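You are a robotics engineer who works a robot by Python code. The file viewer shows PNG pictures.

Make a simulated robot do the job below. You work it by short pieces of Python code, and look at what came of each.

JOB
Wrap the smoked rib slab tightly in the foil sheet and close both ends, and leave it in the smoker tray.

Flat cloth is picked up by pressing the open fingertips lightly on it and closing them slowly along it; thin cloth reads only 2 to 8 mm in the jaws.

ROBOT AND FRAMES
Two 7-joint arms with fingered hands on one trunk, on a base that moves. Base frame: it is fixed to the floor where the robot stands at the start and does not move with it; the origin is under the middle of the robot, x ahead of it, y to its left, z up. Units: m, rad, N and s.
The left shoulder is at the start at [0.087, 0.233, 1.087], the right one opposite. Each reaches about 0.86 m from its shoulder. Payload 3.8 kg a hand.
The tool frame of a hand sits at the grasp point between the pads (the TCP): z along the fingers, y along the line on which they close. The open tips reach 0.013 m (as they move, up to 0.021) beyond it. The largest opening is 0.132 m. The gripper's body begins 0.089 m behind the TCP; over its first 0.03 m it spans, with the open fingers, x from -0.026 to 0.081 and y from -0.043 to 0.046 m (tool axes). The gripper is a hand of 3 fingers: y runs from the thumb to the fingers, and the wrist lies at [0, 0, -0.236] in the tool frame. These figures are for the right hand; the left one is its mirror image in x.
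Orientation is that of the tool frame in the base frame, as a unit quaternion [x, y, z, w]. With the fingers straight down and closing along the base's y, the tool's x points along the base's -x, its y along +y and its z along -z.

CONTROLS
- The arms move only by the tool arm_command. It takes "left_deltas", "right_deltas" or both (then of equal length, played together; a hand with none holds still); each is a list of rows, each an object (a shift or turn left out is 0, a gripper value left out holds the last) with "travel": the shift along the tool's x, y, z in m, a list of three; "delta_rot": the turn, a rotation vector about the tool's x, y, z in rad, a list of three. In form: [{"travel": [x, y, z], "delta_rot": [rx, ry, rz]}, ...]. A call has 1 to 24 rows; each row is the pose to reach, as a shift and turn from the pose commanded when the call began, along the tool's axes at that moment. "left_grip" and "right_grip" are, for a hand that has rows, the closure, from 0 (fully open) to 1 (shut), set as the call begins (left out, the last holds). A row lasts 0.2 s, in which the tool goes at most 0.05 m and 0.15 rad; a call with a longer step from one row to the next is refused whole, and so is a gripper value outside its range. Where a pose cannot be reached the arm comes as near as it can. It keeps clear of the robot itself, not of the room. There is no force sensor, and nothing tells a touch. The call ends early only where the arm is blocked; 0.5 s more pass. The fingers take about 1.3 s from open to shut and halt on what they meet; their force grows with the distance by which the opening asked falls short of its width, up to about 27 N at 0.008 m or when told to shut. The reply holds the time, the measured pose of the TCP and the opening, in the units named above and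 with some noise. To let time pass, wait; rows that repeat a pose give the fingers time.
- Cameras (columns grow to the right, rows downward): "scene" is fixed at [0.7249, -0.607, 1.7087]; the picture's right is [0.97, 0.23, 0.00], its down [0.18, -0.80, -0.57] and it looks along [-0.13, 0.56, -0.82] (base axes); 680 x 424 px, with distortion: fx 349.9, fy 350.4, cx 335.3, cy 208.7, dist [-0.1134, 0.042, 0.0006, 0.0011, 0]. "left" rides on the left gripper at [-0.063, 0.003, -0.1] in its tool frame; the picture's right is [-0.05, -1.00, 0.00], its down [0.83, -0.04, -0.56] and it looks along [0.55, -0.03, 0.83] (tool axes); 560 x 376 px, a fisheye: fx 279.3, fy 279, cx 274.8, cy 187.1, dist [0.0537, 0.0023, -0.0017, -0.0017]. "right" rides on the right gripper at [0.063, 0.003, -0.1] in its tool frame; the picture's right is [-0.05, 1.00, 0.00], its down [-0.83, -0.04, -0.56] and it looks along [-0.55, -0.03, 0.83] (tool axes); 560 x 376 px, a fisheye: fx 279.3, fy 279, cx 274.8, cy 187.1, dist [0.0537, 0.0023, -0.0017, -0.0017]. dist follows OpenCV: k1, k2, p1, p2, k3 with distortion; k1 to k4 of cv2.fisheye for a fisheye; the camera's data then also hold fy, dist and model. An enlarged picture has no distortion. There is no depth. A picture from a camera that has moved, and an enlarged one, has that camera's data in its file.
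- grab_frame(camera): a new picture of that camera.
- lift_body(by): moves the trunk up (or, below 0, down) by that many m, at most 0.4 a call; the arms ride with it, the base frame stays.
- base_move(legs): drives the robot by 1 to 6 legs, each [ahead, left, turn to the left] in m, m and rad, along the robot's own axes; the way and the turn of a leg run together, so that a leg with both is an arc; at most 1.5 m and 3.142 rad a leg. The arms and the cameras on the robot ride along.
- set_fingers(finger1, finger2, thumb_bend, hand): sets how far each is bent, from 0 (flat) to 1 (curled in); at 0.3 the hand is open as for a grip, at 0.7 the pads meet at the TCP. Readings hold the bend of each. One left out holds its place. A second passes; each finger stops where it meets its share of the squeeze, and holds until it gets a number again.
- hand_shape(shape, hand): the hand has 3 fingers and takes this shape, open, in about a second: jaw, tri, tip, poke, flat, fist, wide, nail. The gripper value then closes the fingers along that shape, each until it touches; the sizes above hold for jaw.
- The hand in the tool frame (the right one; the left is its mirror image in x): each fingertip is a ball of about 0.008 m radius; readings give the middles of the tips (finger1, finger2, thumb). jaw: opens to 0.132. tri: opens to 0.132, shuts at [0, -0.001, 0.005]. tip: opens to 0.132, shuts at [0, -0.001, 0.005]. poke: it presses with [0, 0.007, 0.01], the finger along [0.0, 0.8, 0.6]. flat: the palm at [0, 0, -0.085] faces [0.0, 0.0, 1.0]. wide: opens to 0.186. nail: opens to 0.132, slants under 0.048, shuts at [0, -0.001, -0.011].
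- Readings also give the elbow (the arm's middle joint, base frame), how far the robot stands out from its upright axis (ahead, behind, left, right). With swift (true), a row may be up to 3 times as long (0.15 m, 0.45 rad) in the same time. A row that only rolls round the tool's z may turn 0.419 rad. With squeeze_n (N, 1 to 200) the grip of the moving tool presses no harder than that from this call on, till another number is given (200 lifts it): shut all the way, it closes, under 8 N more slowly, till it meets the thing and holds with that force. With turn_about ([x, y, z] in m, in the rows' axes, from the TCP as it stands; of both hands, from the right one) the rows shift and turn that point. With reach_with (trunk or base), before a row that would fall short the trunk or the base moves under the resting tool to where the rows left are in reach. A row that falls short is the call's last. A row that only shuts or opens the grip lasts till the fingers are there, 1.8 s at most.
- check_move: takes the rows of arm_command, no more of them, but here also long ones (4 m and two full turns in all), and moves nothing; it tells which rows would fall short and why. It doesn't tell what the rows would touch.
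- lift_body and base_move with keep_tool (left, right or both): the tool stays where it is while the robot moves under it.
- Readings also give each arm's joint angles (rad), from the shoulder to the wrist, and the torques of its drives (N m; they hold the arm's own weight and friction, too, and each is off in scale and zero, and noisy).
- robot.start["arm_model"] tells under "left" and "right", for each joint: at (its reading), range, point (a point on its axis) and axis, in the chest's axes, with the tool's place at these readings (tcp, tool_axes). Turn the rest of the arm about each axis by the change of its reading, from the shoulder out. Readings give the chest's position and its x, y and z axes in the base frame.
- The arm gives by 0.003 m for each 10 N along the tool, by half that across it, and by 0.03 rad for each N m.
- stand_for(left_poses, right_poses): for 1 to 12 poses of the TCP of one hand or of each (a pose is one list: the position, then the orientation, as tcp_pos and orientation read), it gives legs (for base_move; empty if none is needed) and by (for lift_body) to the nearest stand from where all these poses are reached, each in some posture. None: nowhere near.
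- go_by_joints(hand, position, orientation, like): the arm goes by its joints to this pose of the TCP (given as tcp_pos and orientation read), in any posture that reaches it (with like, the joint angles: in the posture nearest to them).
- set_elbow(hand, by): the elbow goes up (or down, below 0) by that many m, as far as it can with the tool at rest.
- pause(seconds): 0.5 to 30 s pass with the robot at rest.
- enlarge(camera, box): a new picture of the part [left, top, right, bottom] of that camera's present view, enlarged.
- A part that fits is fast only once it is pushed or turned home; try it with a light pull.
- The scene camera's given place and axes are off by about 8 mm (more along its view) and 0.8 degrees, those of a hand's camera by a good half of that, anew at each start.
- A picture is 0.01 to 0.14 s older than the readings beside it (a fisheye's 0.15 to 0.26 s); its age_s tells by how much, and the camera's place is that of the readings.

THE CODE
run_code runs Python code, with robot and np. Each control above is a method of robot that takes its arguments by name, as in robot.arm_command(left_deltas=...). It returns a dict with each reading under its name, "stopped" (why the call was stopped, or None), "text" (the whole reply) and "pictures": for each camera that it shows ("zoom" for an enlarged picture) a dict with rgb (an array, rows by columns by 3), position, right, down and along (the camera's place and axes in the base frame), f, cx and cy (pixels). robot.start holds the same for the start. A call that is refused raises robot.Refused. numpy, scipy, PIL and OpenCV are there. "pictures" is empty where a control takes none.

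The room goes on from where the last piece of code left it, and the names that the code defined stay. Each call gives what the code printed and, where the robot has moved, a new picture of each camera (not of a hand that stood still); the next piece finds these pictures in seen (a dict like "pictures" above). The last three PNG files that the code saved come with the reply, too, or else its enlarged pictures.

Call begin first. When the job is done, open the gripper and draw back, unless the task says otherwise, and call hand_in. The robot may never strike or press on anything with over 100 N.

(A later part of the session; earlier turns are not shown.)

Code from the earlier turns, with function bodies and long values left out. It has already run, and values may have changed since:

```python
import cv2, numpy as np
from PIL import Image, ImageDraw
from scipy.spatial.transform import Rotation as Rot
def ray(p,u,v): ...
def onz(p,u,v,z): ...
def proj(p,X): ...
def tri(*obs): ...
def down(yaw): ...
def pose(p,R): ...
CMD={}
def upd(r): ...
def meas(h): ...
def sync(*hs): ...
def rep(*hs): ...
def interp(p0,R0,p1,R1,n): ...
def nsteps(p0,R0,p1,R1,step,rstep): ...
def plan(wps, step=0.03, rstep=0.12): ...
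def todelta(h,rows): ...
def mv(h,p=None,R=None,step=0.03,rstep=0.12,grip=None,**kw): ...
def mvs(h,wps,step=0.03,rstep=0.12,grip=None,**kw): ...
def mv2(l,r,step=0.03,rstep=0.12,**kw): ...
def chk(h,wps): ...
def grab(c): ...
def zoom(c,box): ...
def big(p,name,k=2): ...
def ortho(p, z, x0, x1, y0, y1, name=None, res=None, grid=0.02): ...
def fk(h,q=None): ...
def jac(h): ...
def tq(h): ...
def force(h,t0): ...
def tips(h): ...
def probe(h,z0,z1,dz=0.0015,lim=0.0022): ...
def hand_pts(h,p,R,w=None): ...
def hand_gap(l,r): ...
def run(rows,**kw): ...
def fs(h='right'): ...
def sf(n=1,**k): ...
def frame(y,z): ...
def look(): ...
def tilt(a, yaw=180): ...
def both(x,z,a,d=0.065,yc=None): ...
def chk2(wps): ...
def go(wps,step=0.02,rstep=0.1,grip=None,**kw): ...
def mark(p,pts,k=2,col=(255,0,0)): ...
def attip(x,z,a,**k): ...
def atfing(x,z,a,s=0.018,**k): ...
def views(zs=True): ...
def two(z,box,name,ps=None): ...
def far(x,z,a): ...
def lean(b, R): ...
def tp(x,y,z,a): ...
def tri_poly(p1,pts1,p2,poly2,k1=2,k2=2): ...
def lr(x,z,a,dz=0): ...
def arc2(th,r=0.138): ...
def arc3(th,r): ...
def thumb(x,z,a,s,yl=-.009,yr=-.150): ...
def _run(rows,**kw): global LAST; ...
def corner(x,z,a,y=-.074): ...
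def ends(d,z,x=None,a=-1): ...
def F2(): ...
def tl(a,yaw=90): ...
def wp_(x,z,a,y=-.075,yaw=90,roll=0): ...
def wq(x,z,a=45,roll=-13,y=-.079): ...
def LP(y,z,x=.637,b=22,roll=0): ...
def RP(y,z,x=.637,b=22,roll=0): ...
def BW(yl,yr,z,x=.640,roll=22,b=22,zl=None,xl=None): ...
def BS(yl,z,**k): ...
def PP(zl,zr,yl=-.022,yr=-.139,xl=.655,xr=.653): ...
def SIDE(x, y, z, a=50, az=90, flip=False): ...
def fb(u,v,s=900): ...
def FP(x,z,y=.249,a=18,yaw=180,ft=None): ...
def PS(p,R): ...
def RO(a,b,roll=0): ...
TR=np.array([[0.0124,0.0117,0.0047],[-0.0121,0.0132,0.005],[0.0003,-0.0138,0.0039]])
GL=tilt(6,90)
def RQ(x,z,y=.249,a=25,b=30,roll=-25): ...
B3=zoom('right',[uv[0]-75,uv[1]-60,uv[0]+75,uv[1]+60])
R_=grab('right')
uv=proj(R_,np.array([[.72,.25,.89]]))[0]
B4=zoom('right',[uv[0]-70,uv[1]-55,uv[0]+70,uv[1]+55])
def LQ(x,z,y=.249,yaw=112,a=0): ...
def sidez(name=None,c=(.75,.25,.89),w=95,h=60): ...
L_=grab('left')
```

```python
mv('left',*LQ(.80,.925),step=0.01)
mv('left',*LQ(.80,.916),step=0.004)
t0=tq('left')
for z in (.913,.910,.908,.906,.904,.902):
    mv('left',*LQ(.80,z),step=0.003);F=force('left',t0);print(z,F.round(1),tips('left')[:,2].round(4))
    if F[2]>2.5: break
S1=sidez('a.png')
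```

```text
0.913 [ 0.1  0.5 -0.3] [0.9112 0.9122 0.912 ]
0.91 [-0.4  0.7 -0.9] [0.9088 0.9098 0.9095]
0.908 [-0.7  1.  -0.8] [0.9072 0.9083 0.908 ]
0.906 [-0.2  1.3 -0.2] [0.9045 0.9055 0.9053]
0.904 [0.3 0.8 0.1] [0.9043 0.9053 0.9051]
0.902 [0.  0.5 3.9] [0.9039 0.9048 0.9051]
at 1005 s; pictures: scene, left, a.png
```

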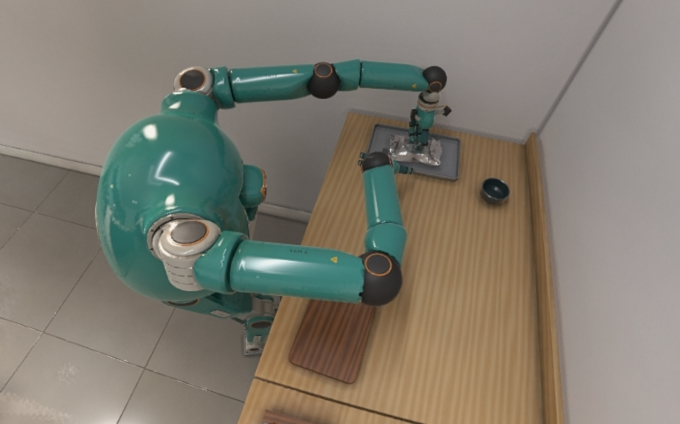

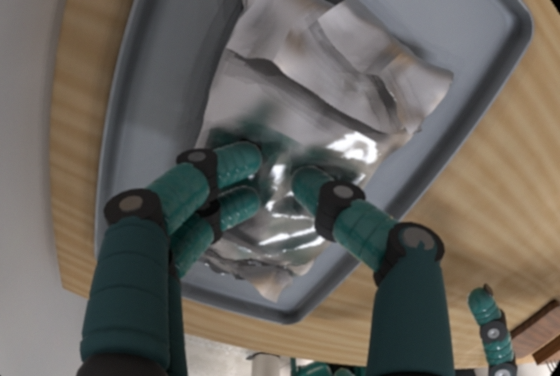

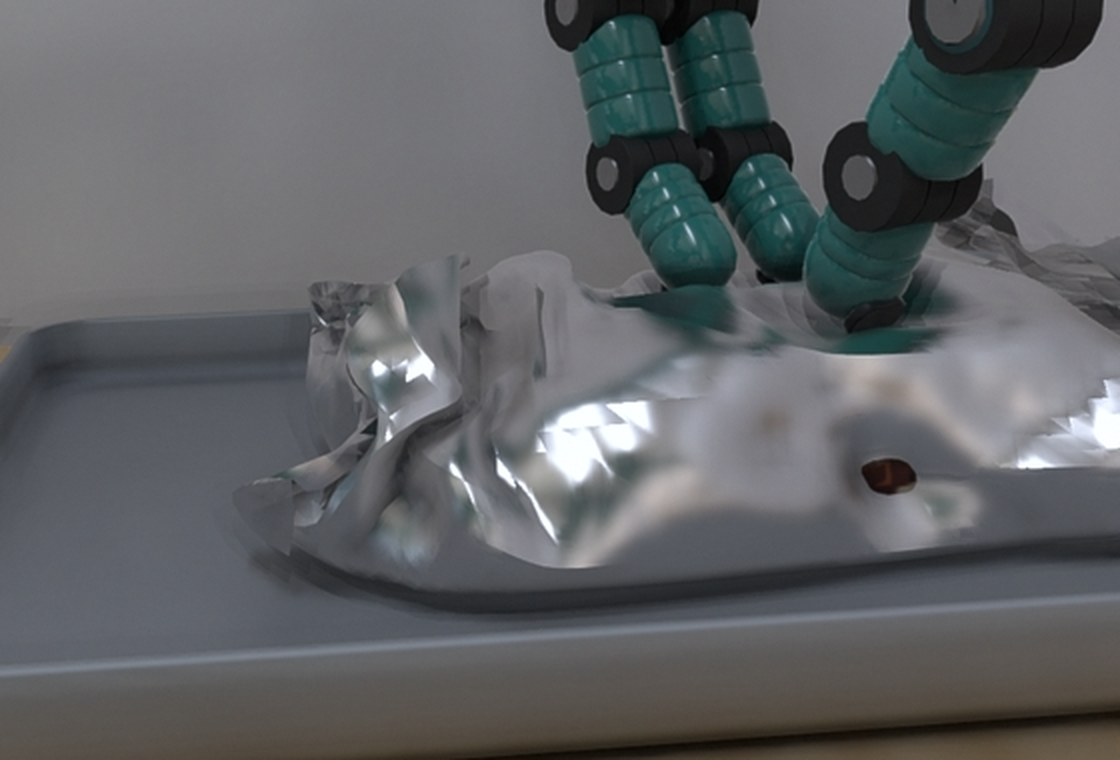

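```python
mv('left',*LQ(.80,.9075),step=0.003)
t0=tq('left')
mv('left',*LQ(.765,.9075),step=0.004);print(force('left',t0).round(1),tips('left').round(4).tolist())
S1=sidez('a.png')
mv('left',*LQ(.745,.9075),step=0.003);print(force('left',t0).round(1),tips('left').round(4).tolist())
S1=sidez('b.png')
```

```text
[-1.2  1.1  1. ] [[0.7686, 0.2656, 0.909], [0.7459, 0.2578, 0.9099], [0.7681, 0.2334, 0.9091]]
[-1.1  1.4  1.6] [[0.7506, 0.2658, 0.9066], [0.7286, 0.257, 0.9058], [0.7501, 0.2336, 0.9067]]
at 1009 s; pictures: scene, left, a.png, b.png
```

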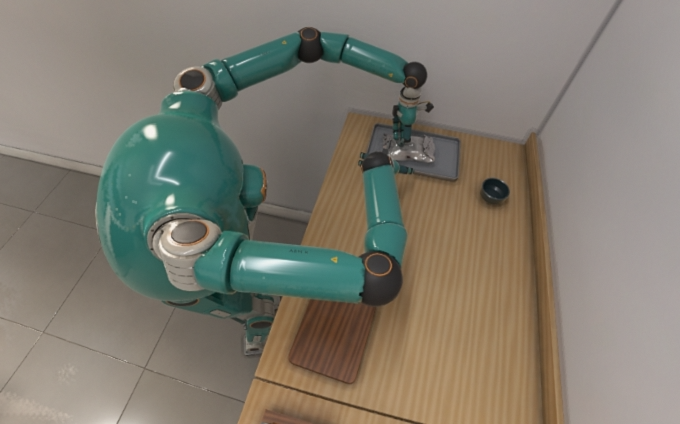

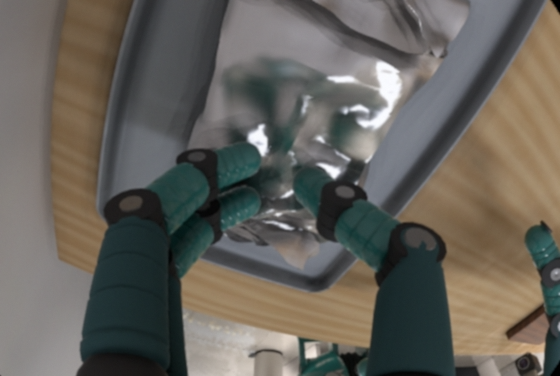

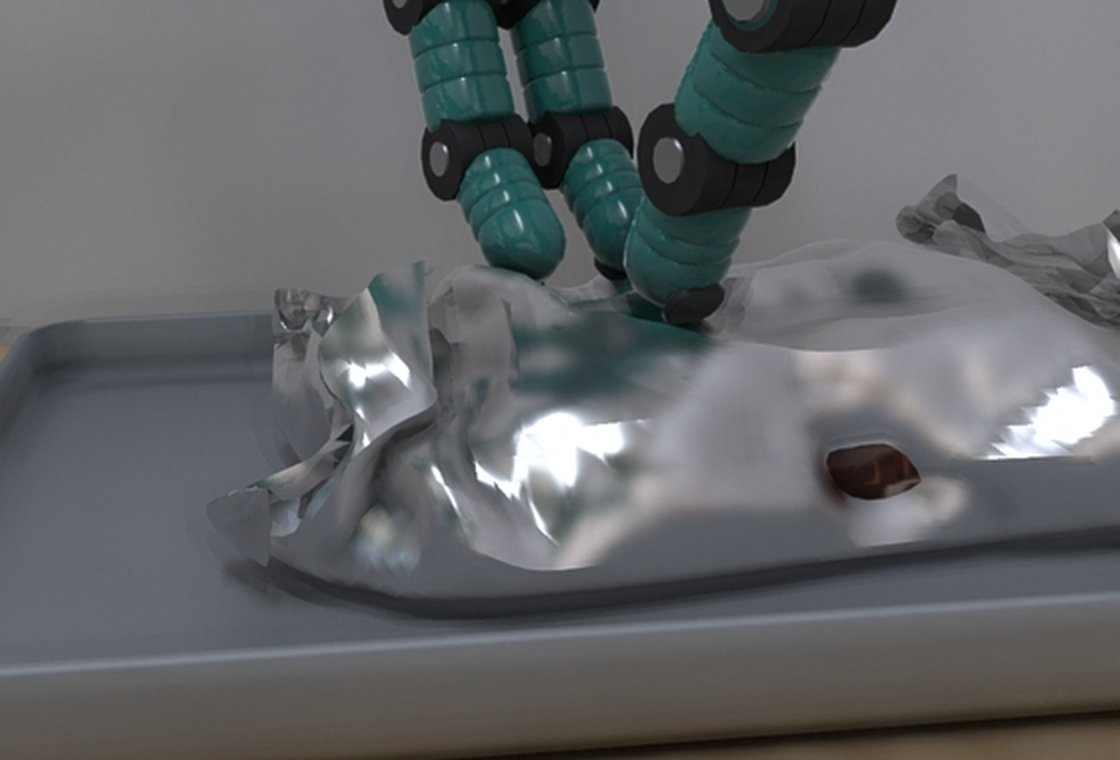

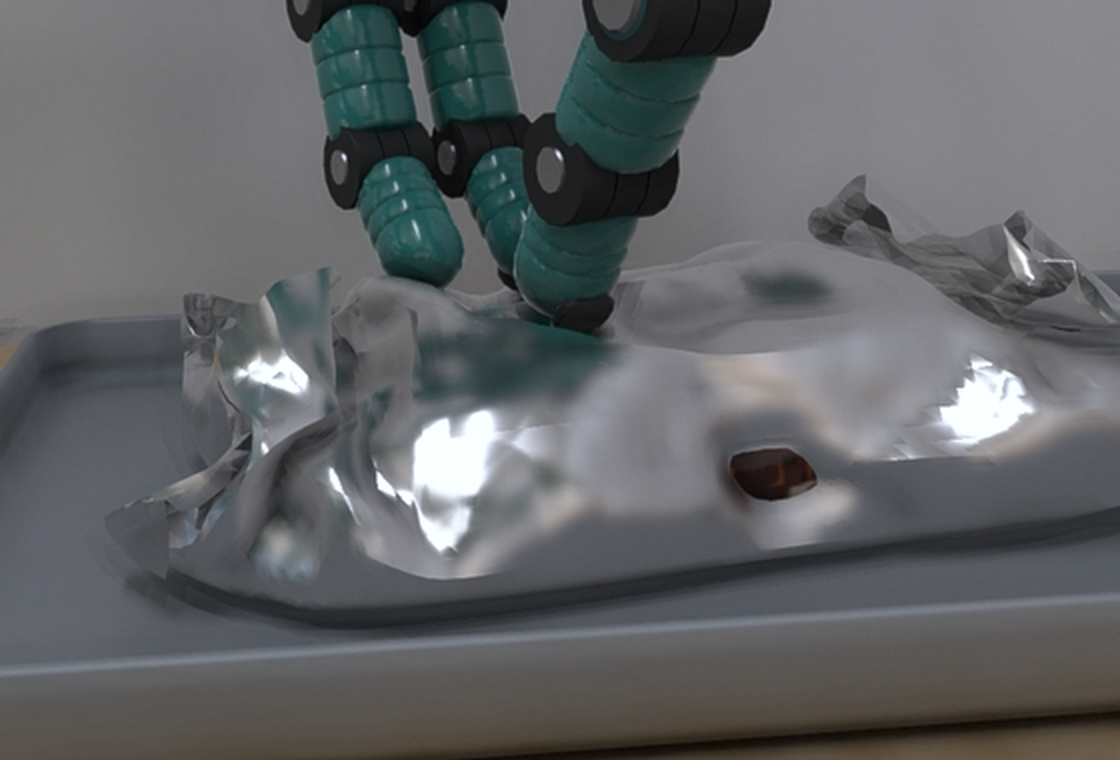

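```python
mv('left',*LQ(.747,.93),step=0.006)
mv('left',[.745,.245,.985],tilt(8,90),step=0.02,grip=0.12)
upd(robot.pause(seconds=0.5))
rep('left')
Lz=zoom('left',[150,0,400,230])
ortho(Lz,0.895,0.65,0.87,0.17,0.33,'a.png')
L_=grab('left');uv=proj(L_,np.array([[.705,.25,.895]]))[0]
A5=zoom('left',[uv[0]-85,max(0,uv[1]-70),uv[0]+85,uv[1]+60]);Image.fromarray(A5['rgb']).resize((900,900),Image.LANCZOS).save('c.png')
```

```text
left p [0.7443 0.2454 0.9835] y [ 0.002  1.    -0.002] z [ 0.142 -0.002 -0.99 ] w 0.1132 elb [0.414  0.282  1.2335] q [ 1.981  0.96  -1.574  1.223 -1.306  1.356 -1.36 ]
t 1012.9 stop None base [0.2593, -0.2015, 0.44] out [0.696, 0.28, 0.445, 0.407] trunk [-0.44, 0.041]
at 1013 s; pictures: scene, left, a.png, c.png
```

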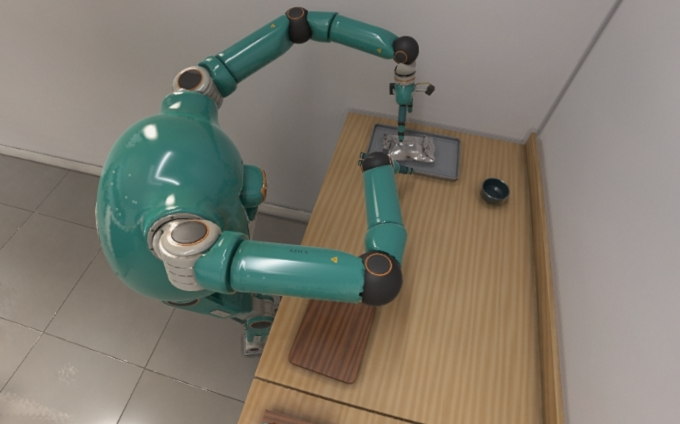

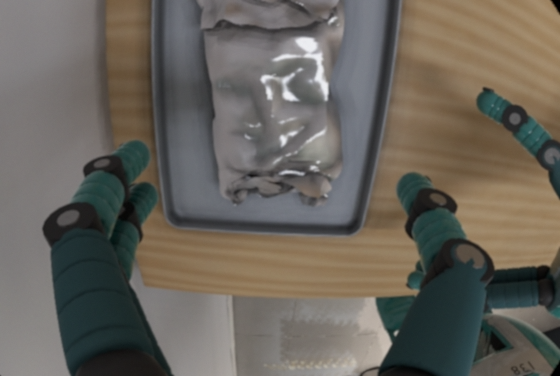

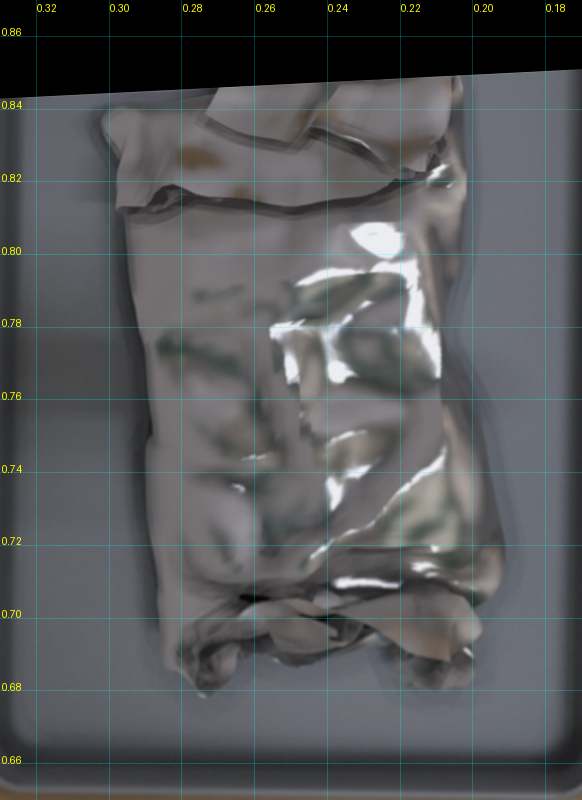

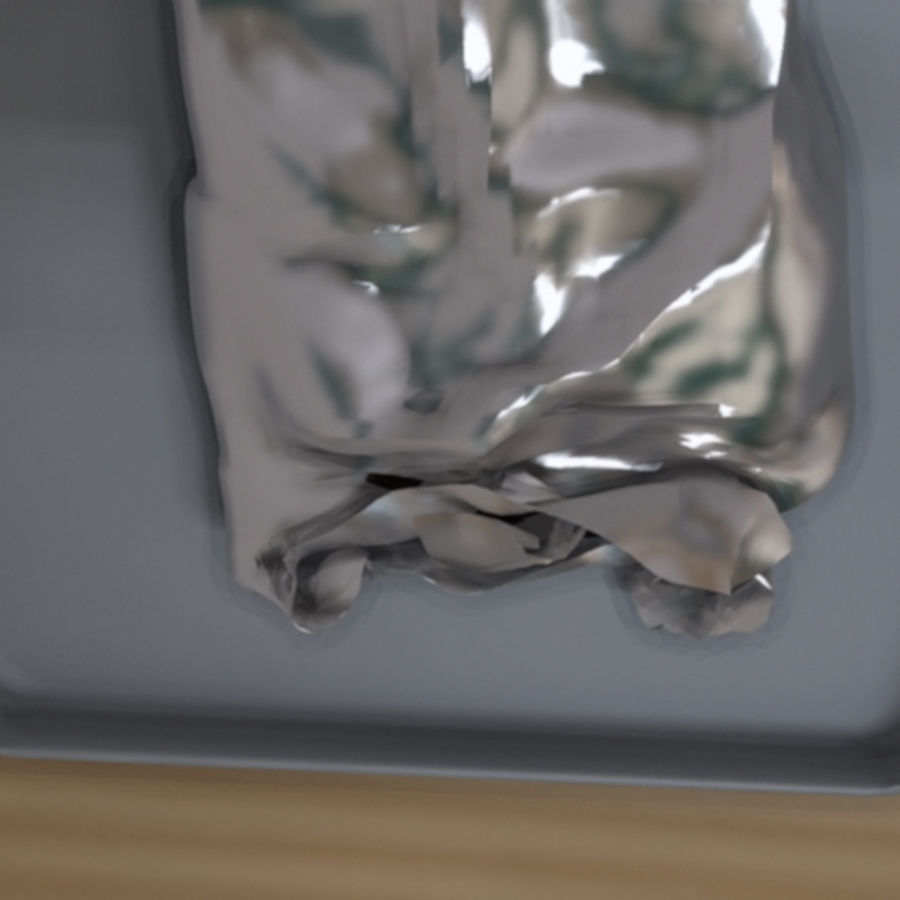

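```python
G4=Rot.from_rotvec([0,0,np.radians(4)])*GL
mv('left',[.783,.2505,.93],G4,step=0.02,grip=0.16)
mv('left',[.783,.2505,.886],G4,step=0.008)
mv('left',[.783,.2505,.886],G4,grip=0.27,squeeze_n=5)
mv('left',[.783,.2505,.886],G4,grip=1.0,squeeze_n=5)
upd(robot.pause(seconds=0.8));rep('left')
mv('left',[.803,.247,.886],GL,step=0.004)
rep('left')
def RQ(x,z,y=.249,a=25,b=30,roll=-25):
    R=RO(a,b,roll);return (np.array([x,y,z])-R.apply([0,0,.005]),R)
for a_,b_,r_ in ((10,28,-25),(10,28,-40),(10,28,-55),(5,30,-60)):
    R=RO(a_,b_,r_);print(a_,b_,r_,R.apply(TR-[0,0,.005]).round(4).tolist(),'thumb knuckle',R.apply([0,-.05,-.045]).round(3),'gap',round(hand_gap(CMD['left'],RQ(.745,.91,a=a_,b=b_,roll=r_)),4))
S1=sidez('a.png');L_=grab('left');big(L_,'b.png')
```

```text
left p [0.7821 0.2496 0.8848] y [-0.068  0.998  0.003] z [ 0.102  0.009 -0.995] w 0.0799 elb [0.4623 0.244  1.1708] q [ 1.833  0.728 -1.597  0.897 -1.337  1.278 -1.417]
t 1019.2 stop None base [0.2593, -0.2015, 0.44] out [0.738, 0.28, 0.39, 0.407] trunk [-0.44, 0.041]
left p [0.8007 0.2456 0.8853] y [ 0.002  1.    -0.008] z [ 0.098 -0.008 -0.995] w 0.08 elb [0.4835 0.2171 1.159 ] q [ 1.829  0.621 -1.571  0.698 -1.316  1.316 -1.58 ]
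t 1020.8 stop None base [0.2593, -0.2015, 0.44] out [0.754, 0.28, 0.356, 0.407] trunk [-0.44, 0.041]
10 28 -25 [[-0.016, 0.0059, 0.0003], [0.0053, 0.0146, 0.0088], [0.0053, -0.0121, -0.0041]] thumb knuckle [ 0.013 -0.063  0.021] gap -0.0035
10 28 -40 [[-0.0168, 0.0021, -0.0019], [0.0008, 0.0157, 0.0085], [0.0083, -0.0107, -0.0028]] thumb knuckle [ 0.024 -0.057  0.026] gap -0.0083
10 28 -55 [[-0.0165, -0.0018, -0.0039], [-0.0038, 0.0158, 0.0076], [0.0108, -0.0086, -0.0012]] thumb knuckle [ 0.033 -0.049  0.032] gap -0.0176
5 30 -60 [[-0.0163, -0.0037, -0.0034], [-0.0054, 0.015, 0.0081], [0.0117, -0.0073, -0.0017]] thumb knuckle [ 0.039 -0.046  0.03 ] gap -0.0144
at 1022 s; pictures: scene, left, a.png, b.png
```

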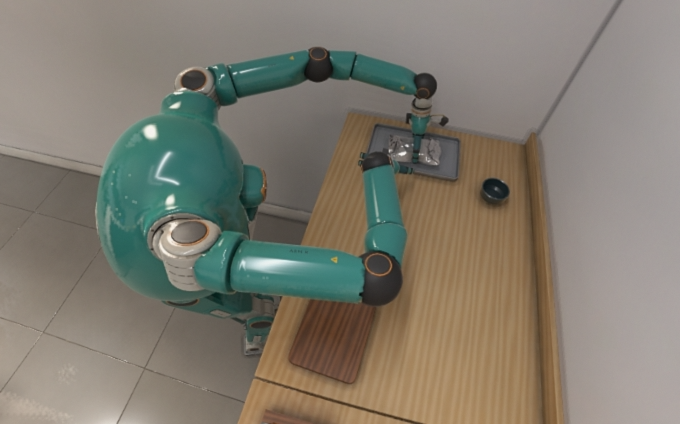

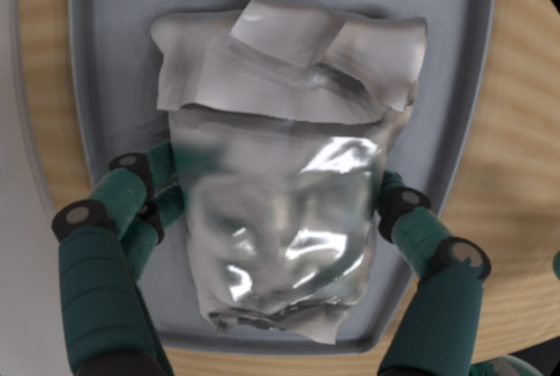

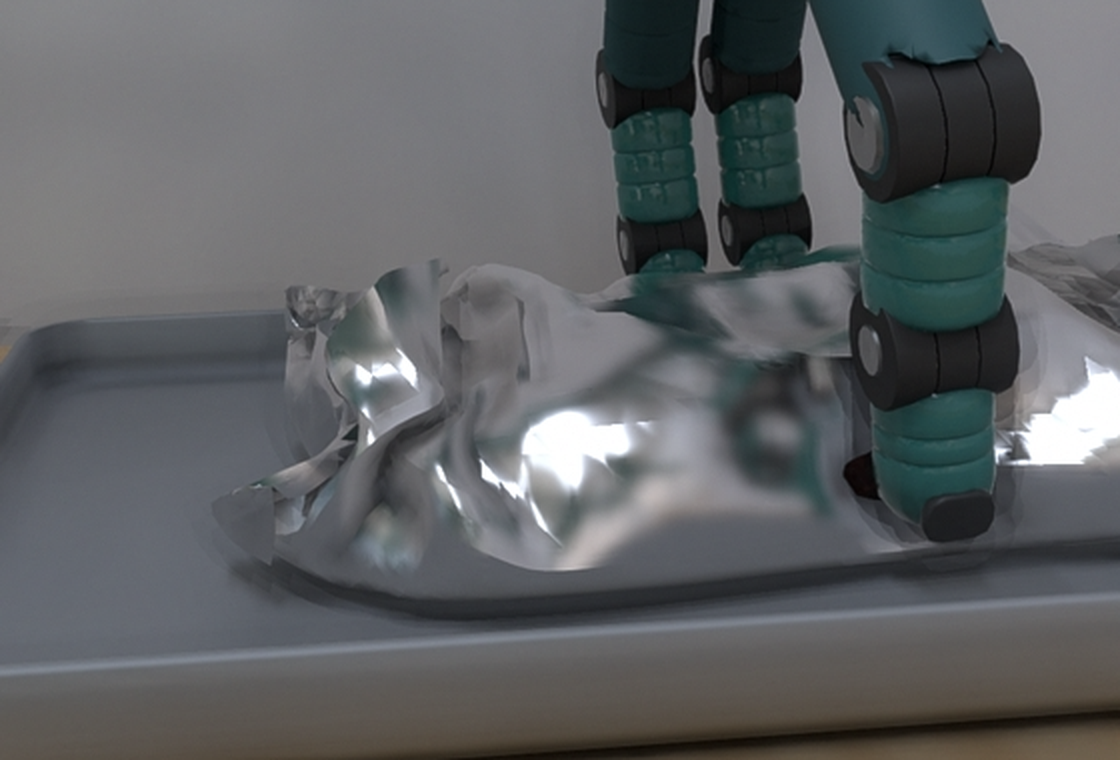

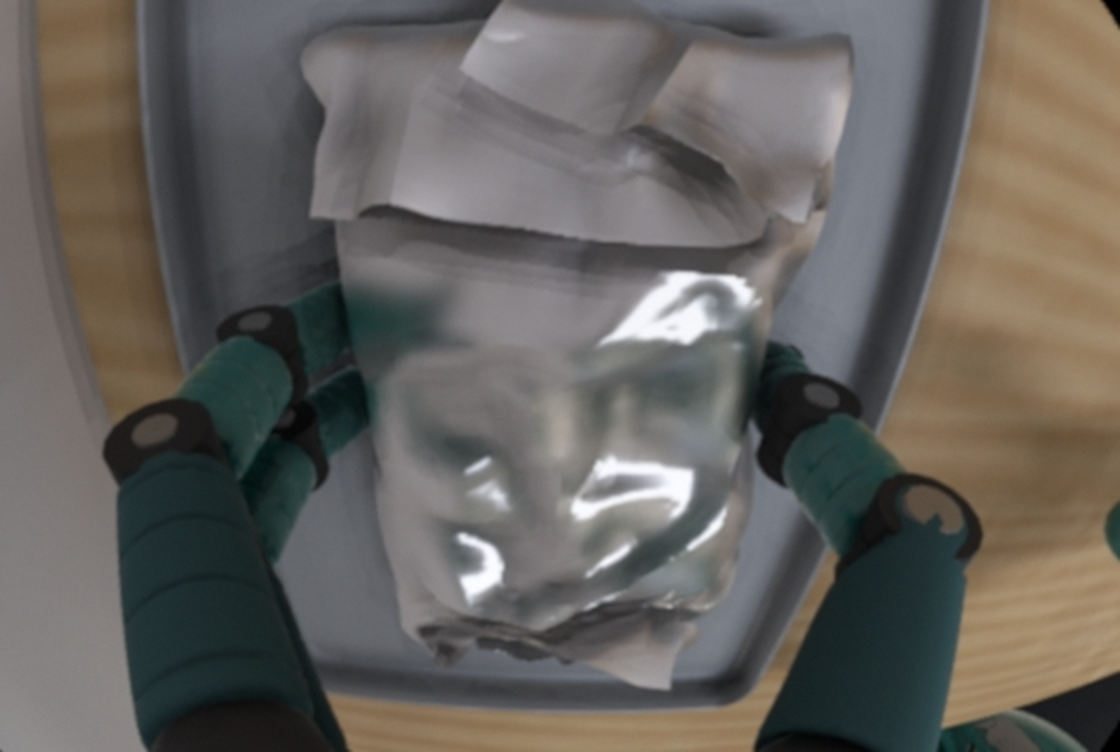

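```python
print([round(hand_gap(CMD['left'],RQ(x,.911,y=.247)),4) for x in (.74,.745,.75,.755)])
mvs('right',[SIDE(.70,.10,.965,45,75),([.68,.15,.98],RO(25,35,-40)),RQ(.70,.945,y=.235)],step=0.025,grip=0.92,squeeze_n=10)
mvs('right',[RQ(.748,.93,y=.247)],step=0.012)
mv('right',*RQ(.748,.911,y=.247),step=0.005)
T0={h:tq(h) for h in('left','right')}
print(tips('right').round(4))
mv('right',*RQ(.728,.9105,y=.247),step=0.003);print(F2(),tips('right').round(4).tolist())
L_,R_=views();z=zoom('scene',[365,115,445,180]); big(z,'s.png',1)
```

```text
[np.float64(0.0178), np.float64(0.0132), np.float64(0.0089), np.float64(0.0048)]
[[0.7334 0.256  0.9067]
 [0.7523 0.26   0.9199]
 [0.7529 0.2333 0.9074]]
[array([-0.8, -0.5,  0.1]), array([ 0.8, -2.2,  2.2])] [[0.7157, 0.2579, 0.9064], [0.735, 0.2626, 0.9192], [0.7366, 0.236, 0.9051]]
at 1035 s; pictures: scene, right, a.png, b.png, s.png
```

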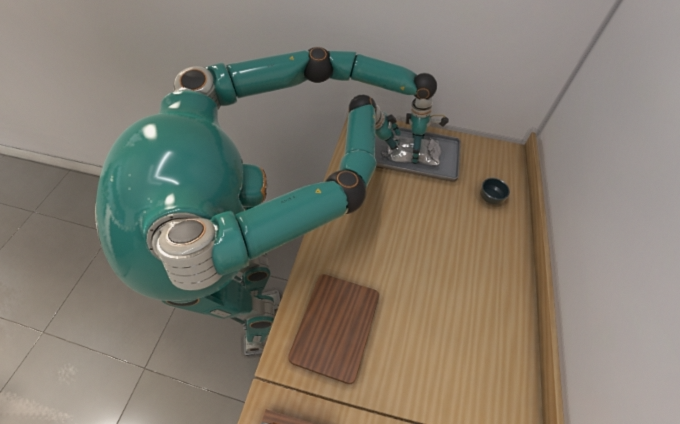

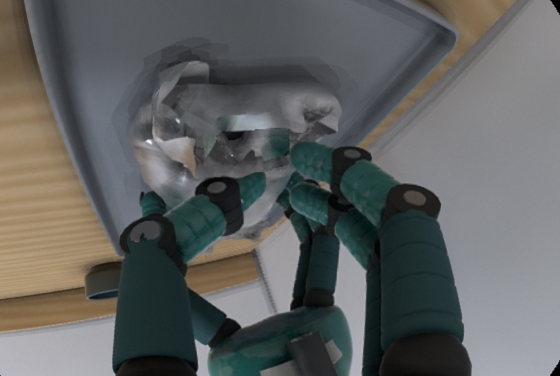

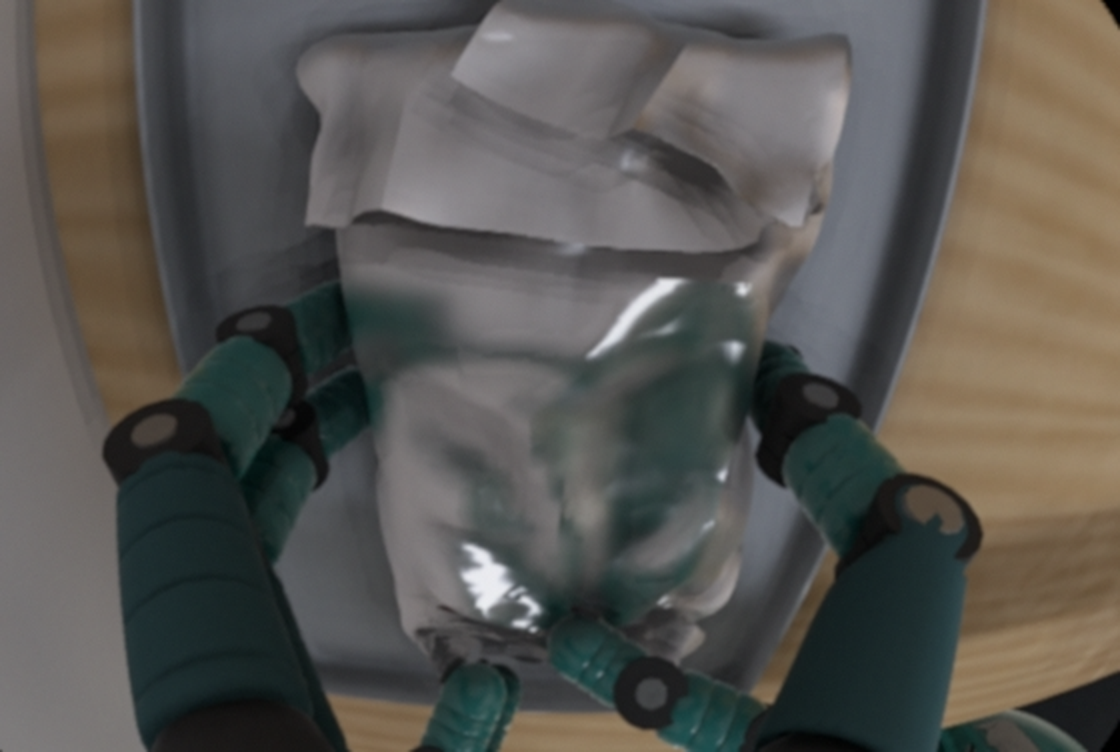

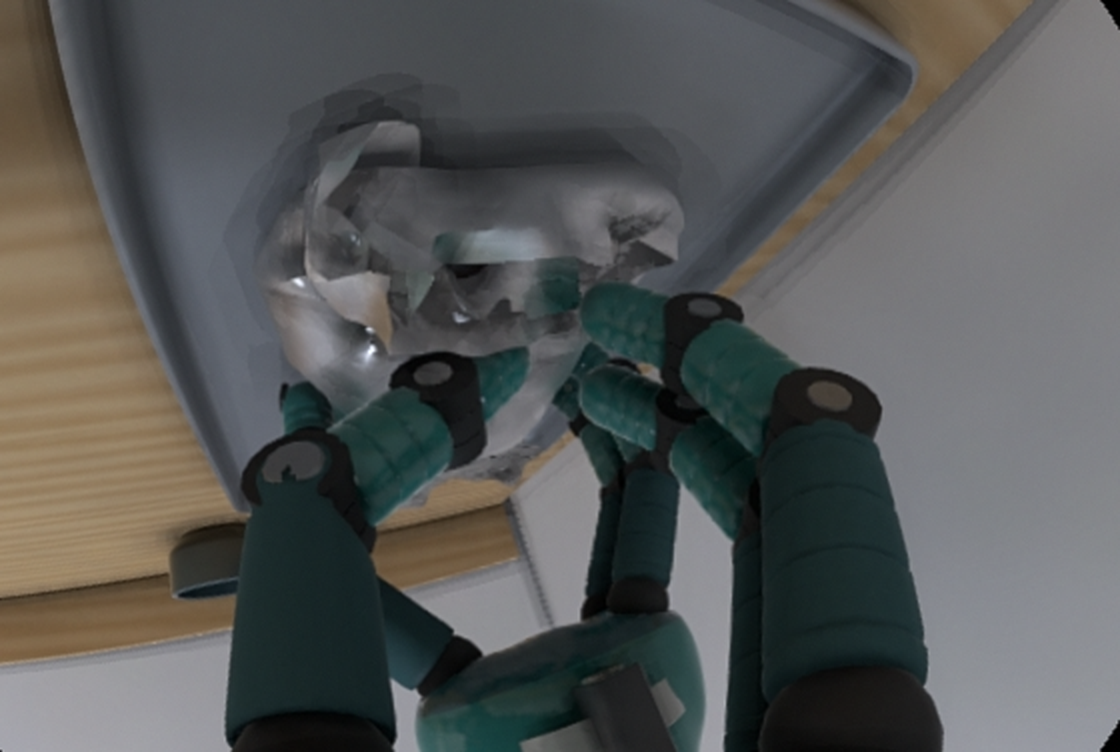

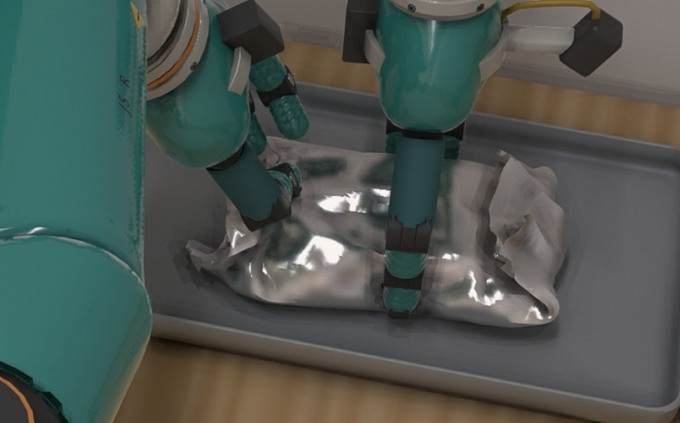

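```python
mv('right',*RQ(.712,.9115,y=.247),step=0.003);print(F2(),tips('right').round(4).tolist())
R_=grab('right');big(R_,'a.png')
mvs('right',[RQ(.703,.907,y=.247),RQ(.698,.899,y=.247)],step=0.003);print(F2(),tips('right').round(4).tolist())
R_=grab('right');big(R_,'b.png')
mvs('right',[RQ(.698,.888,y=.247)],step=0.003);print(F2(),tips('right').round(4).tolist())
R_=grab('right');big(R_,'c.png')
```

```text
[array([-0.2, -0.1,  0.1]), array([-0.2, -2. ,  1.2])] [[0.6991, 0.2561, 0.9076], [0.7184, 0.2608, 0.9205], [0.719, 0.2343, 0.9069]]
[array([ 0.2, -0.3, -0.3]), array([ 0.3, -3. ,  3. ])] [[0.6833, 0.2564, 0.895], [0.7026, 0.2611, 0.9079], [0.7033, 0.2339, 0.8932]]
[array([ 0.7, -0.2, -0.1]), array([-0.2, -2.3,  3. ])] [[0.6833, 0.2545, 0.8847], [0.7026, 0.2592, 0.8976], [0.7032, 0.2326, 0.885]]
at 1044 s; pictures: scene, right, a.png, b.png, c.png
```

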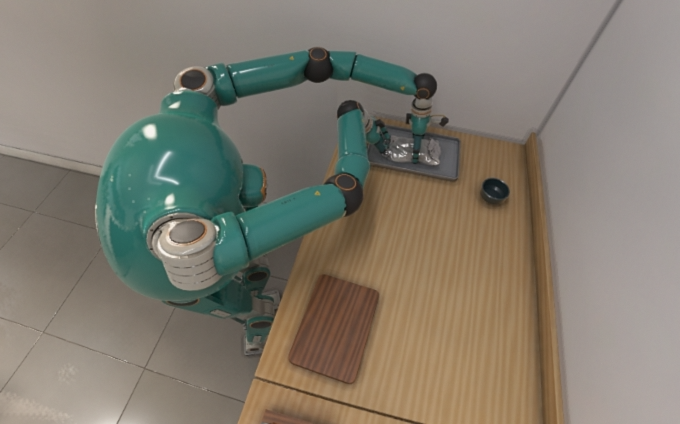

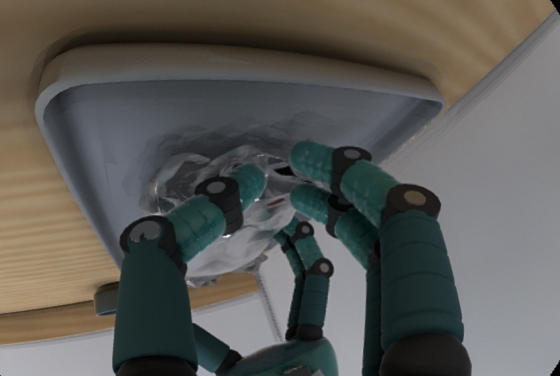

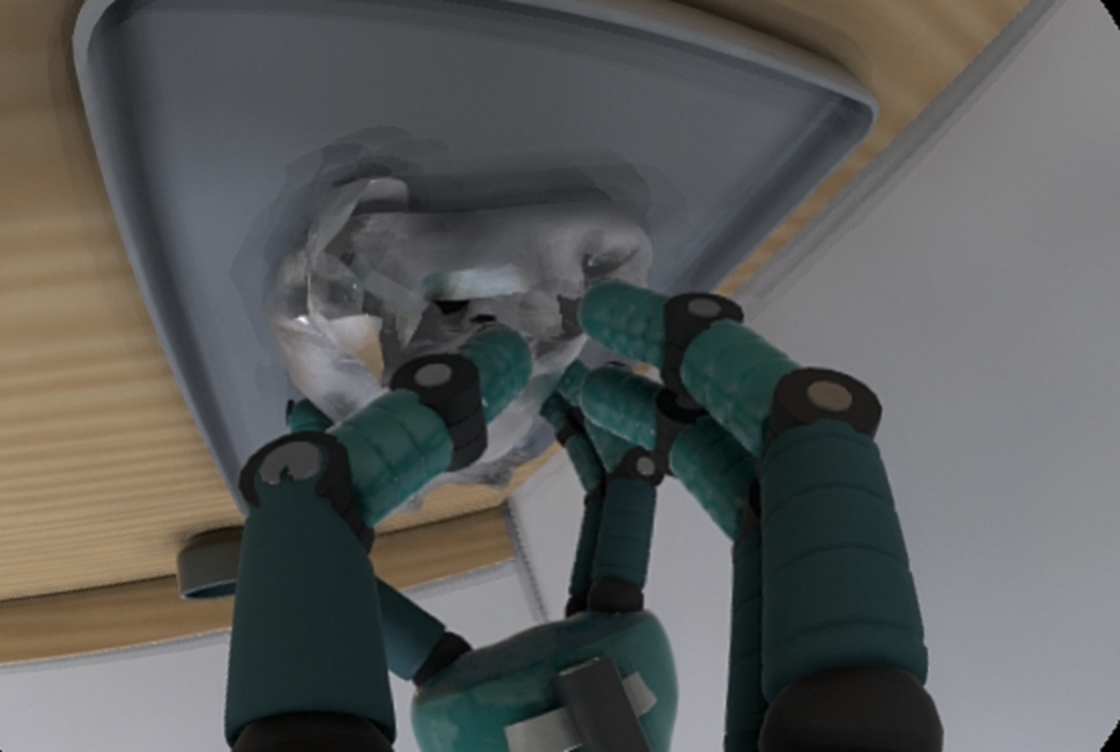

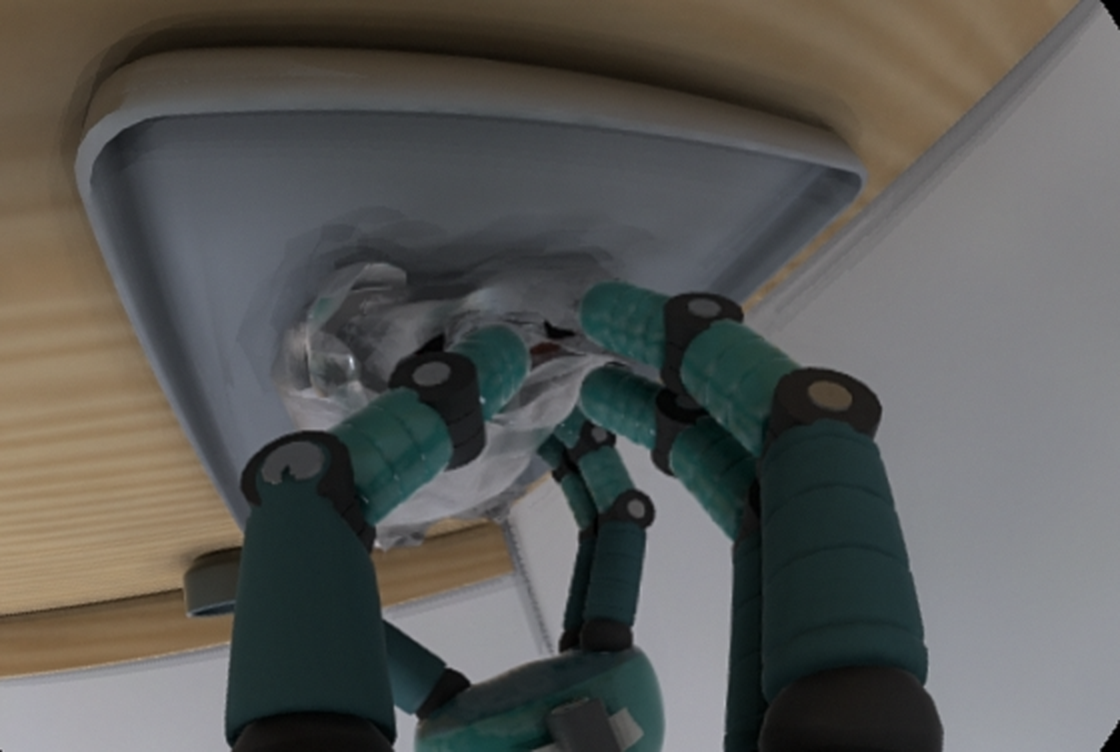

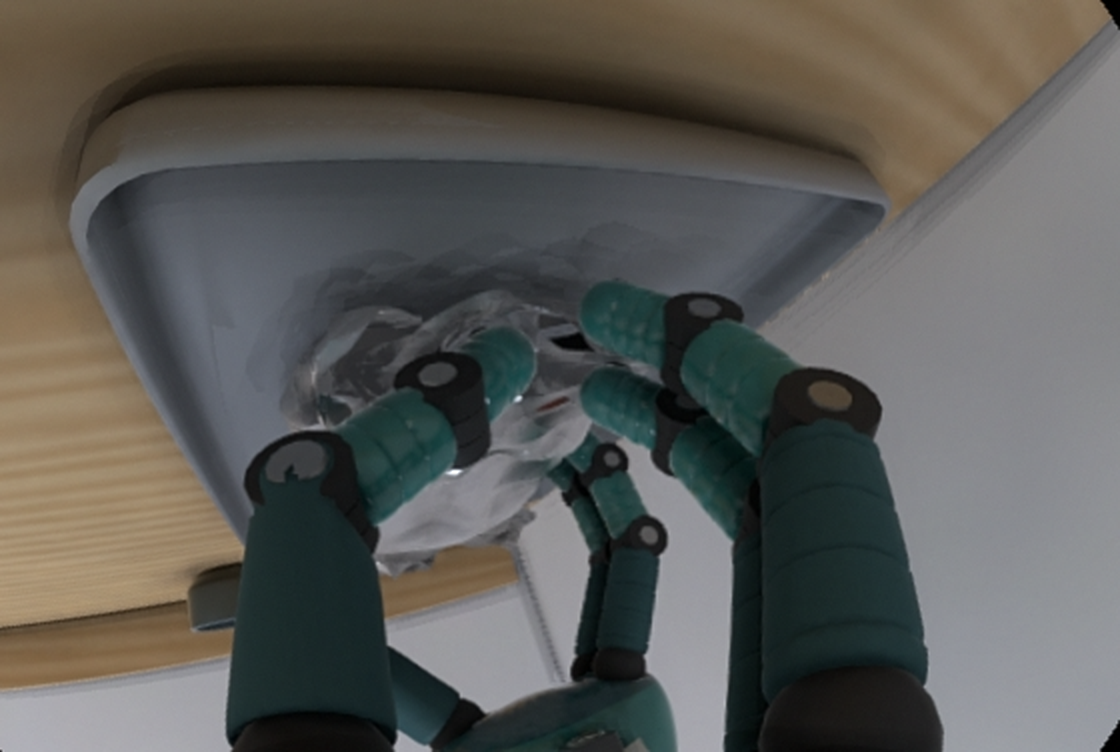

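```python
mvs('right',[RQ(.68,.892,y=.247),RQ(.668,.905,y=.245),RQ(.665,.925,y=.235)],step=0.006)
mv('right',*RQ(.665,.93,y=.228),step=0.01,grip=0.25)
upd(robot.pause(seconds=0.8))
def frontz(name,c=(.715,.248,.89),w=75,h=60):
    R_=grab('right');uv=proj(R_,np.array([c]))[0]
    q=zoom('right',[uv[0]-w,max(0,uv[1]-h),uv[0]+w,uv[1]+h]); Image.fromarray(q['rgb'][::-1,::-1]).resize((900,900),Image.LANCZOS).save(name);return q
B5=frontz('a.png')
mv('right',*RQ(.695,.965,y=.225,a=17,b=32),step=0.012)
upd(robot.pause(seconds=0.5))
B6=frontz('b.png')
z=zoom('scene',[365,115,445,180]); big(z,'s.png',1)
```

```text
at 1053 s; pictures: scene, right, a.png, b.png, s.png
```

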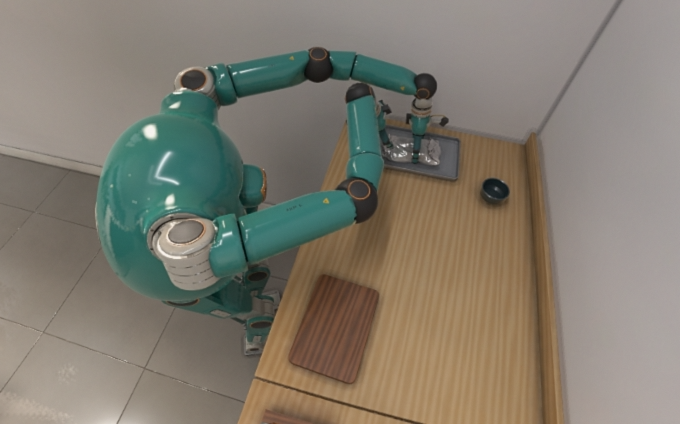

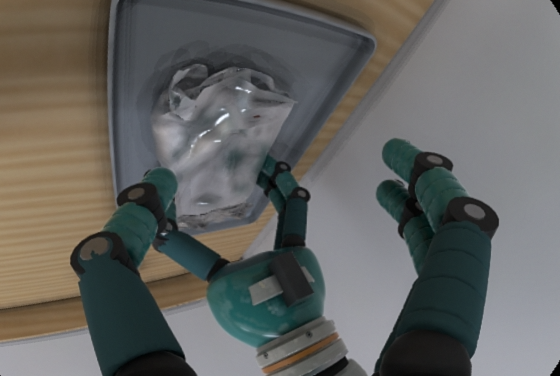

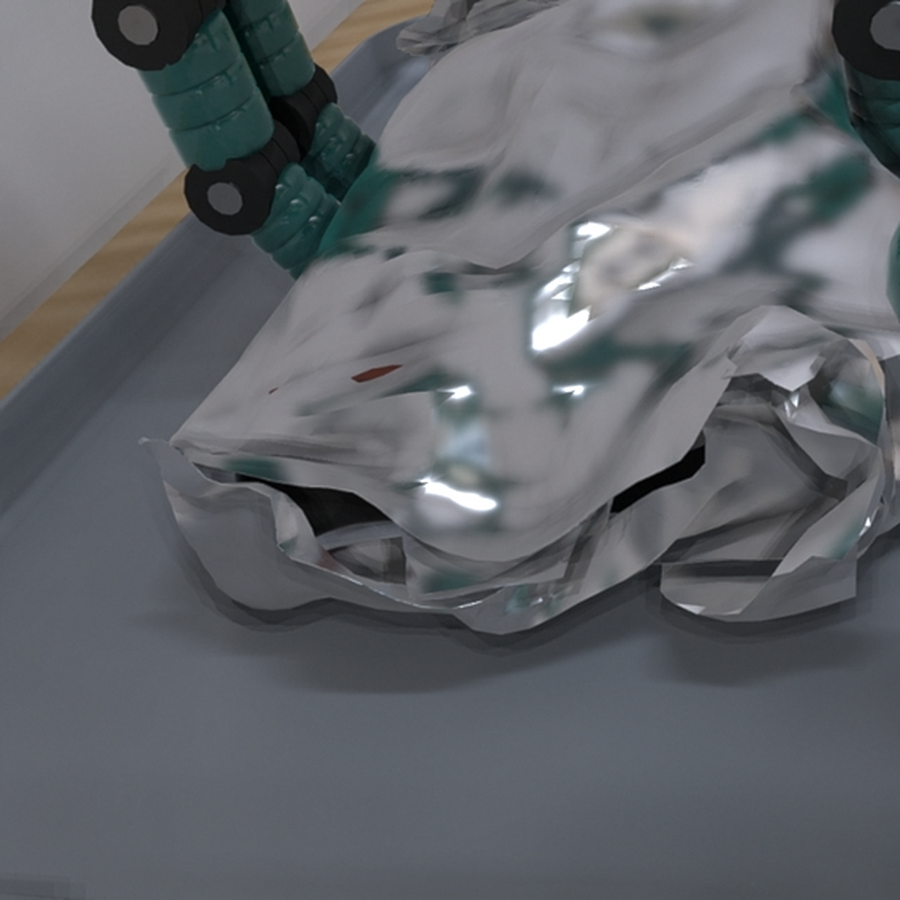

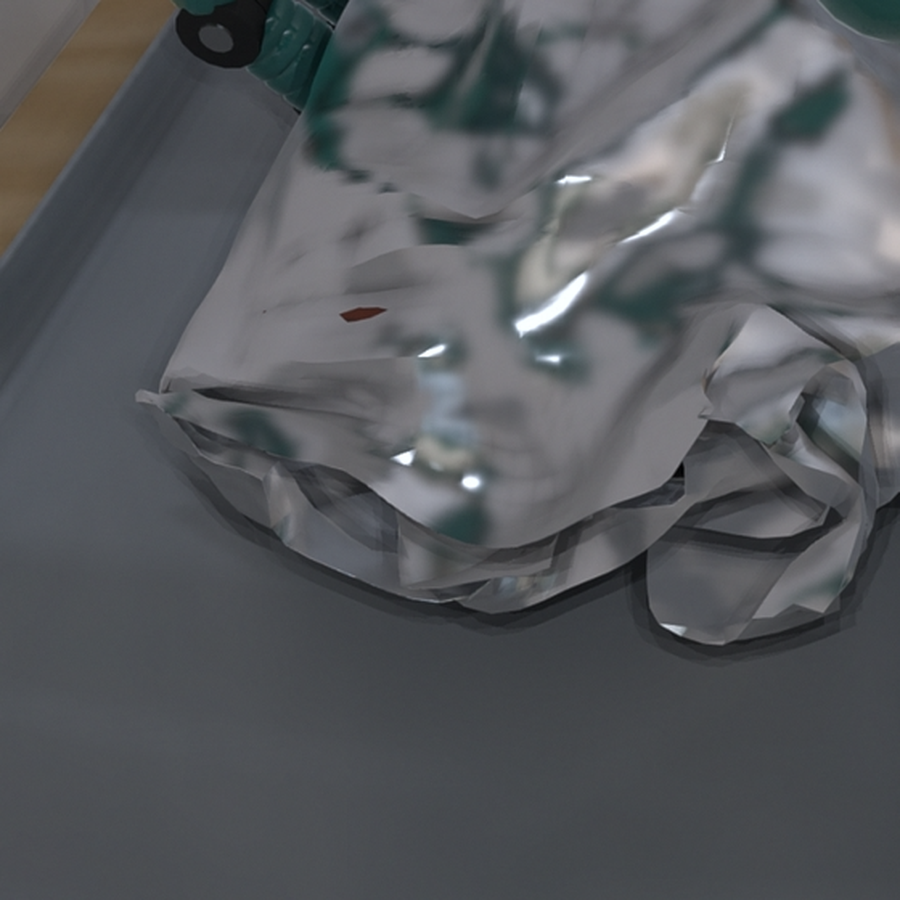

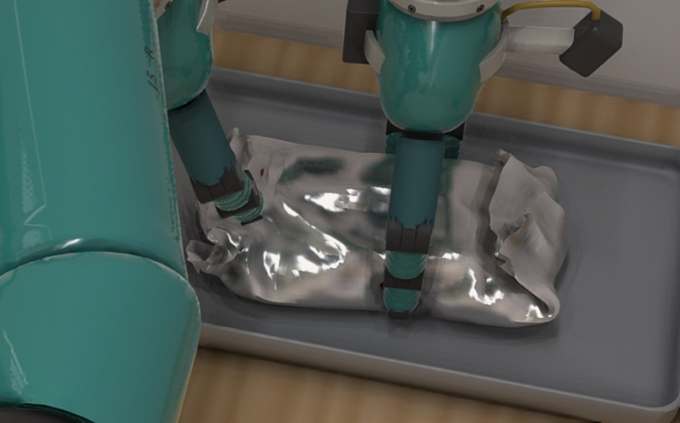

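```python
for n,a_,b_ in [('left corner',(142,440),(138,393)),('top lip left',(178,443),(165,388)),('top lip mid-l',(350,490),(350,475)),('top lip low',(490,562),(490,548)),('top lip right',(690,440),(690,435)),('inner lip corner',(405,583),(400,585)),('inner lip top',(405,538),(398,515)),('flap corner',(275,490),(275,463)),('flap c2',(283,548),(285,545)),('flap mid',(465,605),(460,602)),('flap low',(500,633),(495,612)),('flap right',(660,560),(680,520)),('seam a',(662,598),(650,620)),('seam b',(855,597),(825,610)),('ear top',(785,306),(763,305)),('ear tip',(792,390),(775,443)),('red',(377,373),(362,314))]:
    X,e=tri((B5,*fb(*a_)),(B6,*fb(*b_)));print(n,X.round(4),e)
```

```text
left corner [0.711  0.2856 0.8955] [0.0003, 0.0003]
top lip left [0.7139 0.2834 0.893 ] [0.0008, 0.0008]
top lip mid-l [0.7053 0.2556 0.889 ] [0.0005, 0.0005]
top lip low [0.7043 0.2411 0.8785] [0.0006, 0.0006]
top lip right [0.7169 0.2184 0.8842] [0.001, 0.001]
inner lip corner [0.6958 0.248  0.8826] [0.0002, 0.0002]
inner lip top [0.7053 0.2515 0.882 ] [0.0001, 0.0001]
flap corner [0.706  0.2659 0.8895] [0.0003, 0.0003]
flap c2 [0.6958 0.2609 0.8883] [0.0004, 0.0004]
flap mid [0.6974 0.2427 0.8781] [0.0002, 0.0002]
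flap low [0.7007 0.2416 0.8714] [0.0002, 0.0002]
flap right [0.7176 0.2253 0.8675] [0.0019, 0.0019]
seam a [0.6982 0.221  0.8772] [0.0002, 0.0002]
seam b [0.7053 0.2041 0.8709] [0.0007, 0.0007]
ear top [0.7264 0.2077 0.8946] [0.0001, 0.0001]
ear tip [0.7079 0.2048 0.8947] [0.0003, 0.0003]
red [0.7279 0.26   0.8917] [0.0002, 0.0002]
at 1053 s; pictures: none, as the robot has not moved
```

```python
mv('right',*RQ(.69,.95,y=.24),step=0.012,grip=0.6)
upd(robot.pause(seconds=1.0))
p,R=meas('right');TT=R.inv().apply(tips('right')-p);print(TT.round(4))
def TQ(x,y,z,a=25,b=32,roll=-18):
    R=RO(a,b,roll);return (np.array([x,y,z])-R.apply(TT[2]),R)
p,R=TQ(.74,.272,.906);print((p+R.apply(TT)).round(4),[round(hand_gap(CMD['left'],TQ(x,y,.906)),4) for x in (.74,.75) for y in (.22,.256,.272)])
chk('right',[TQ(.70,.25,.93),TQ(.745,.272,.92),TQ(.745,.272,.905),TQ(.704,.272,.89),TQ(.68,.272,.876),TQ(.68,.22,.876)])
```

```text
[[ 0.012   0.0349  0.0047]
 [-0.0121  0.0353  0.0049]
 [-0.0002 -0.0366  0.0038]]
[[0.7098 0.3344 0.9273]
 [0.7306 0.3361 0.9394]
 [0.74   0.272  0.906 ]] [np.float64(0.0327), np.float64(0.0233), np.float64(0.0218), np.float64(0.023), np.float64(0.0136), np.float64(0.012)]
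right hand would fall short: row 2, 3 (row 2: the arm would meet the other arm; short by 0.043 m and 0.0 rad; another posture of the arm reaches the last pose; with reach_with the robot looks for a place from which the rows are in reach)
right fingertips at the last pose, as now bent (base frame): [[0.651, 0.283, 0.896], [0.671, 0.284, 0.908], [0.681, 0.221, 0.875]]
at 1055 s; pictures: scene, right
```

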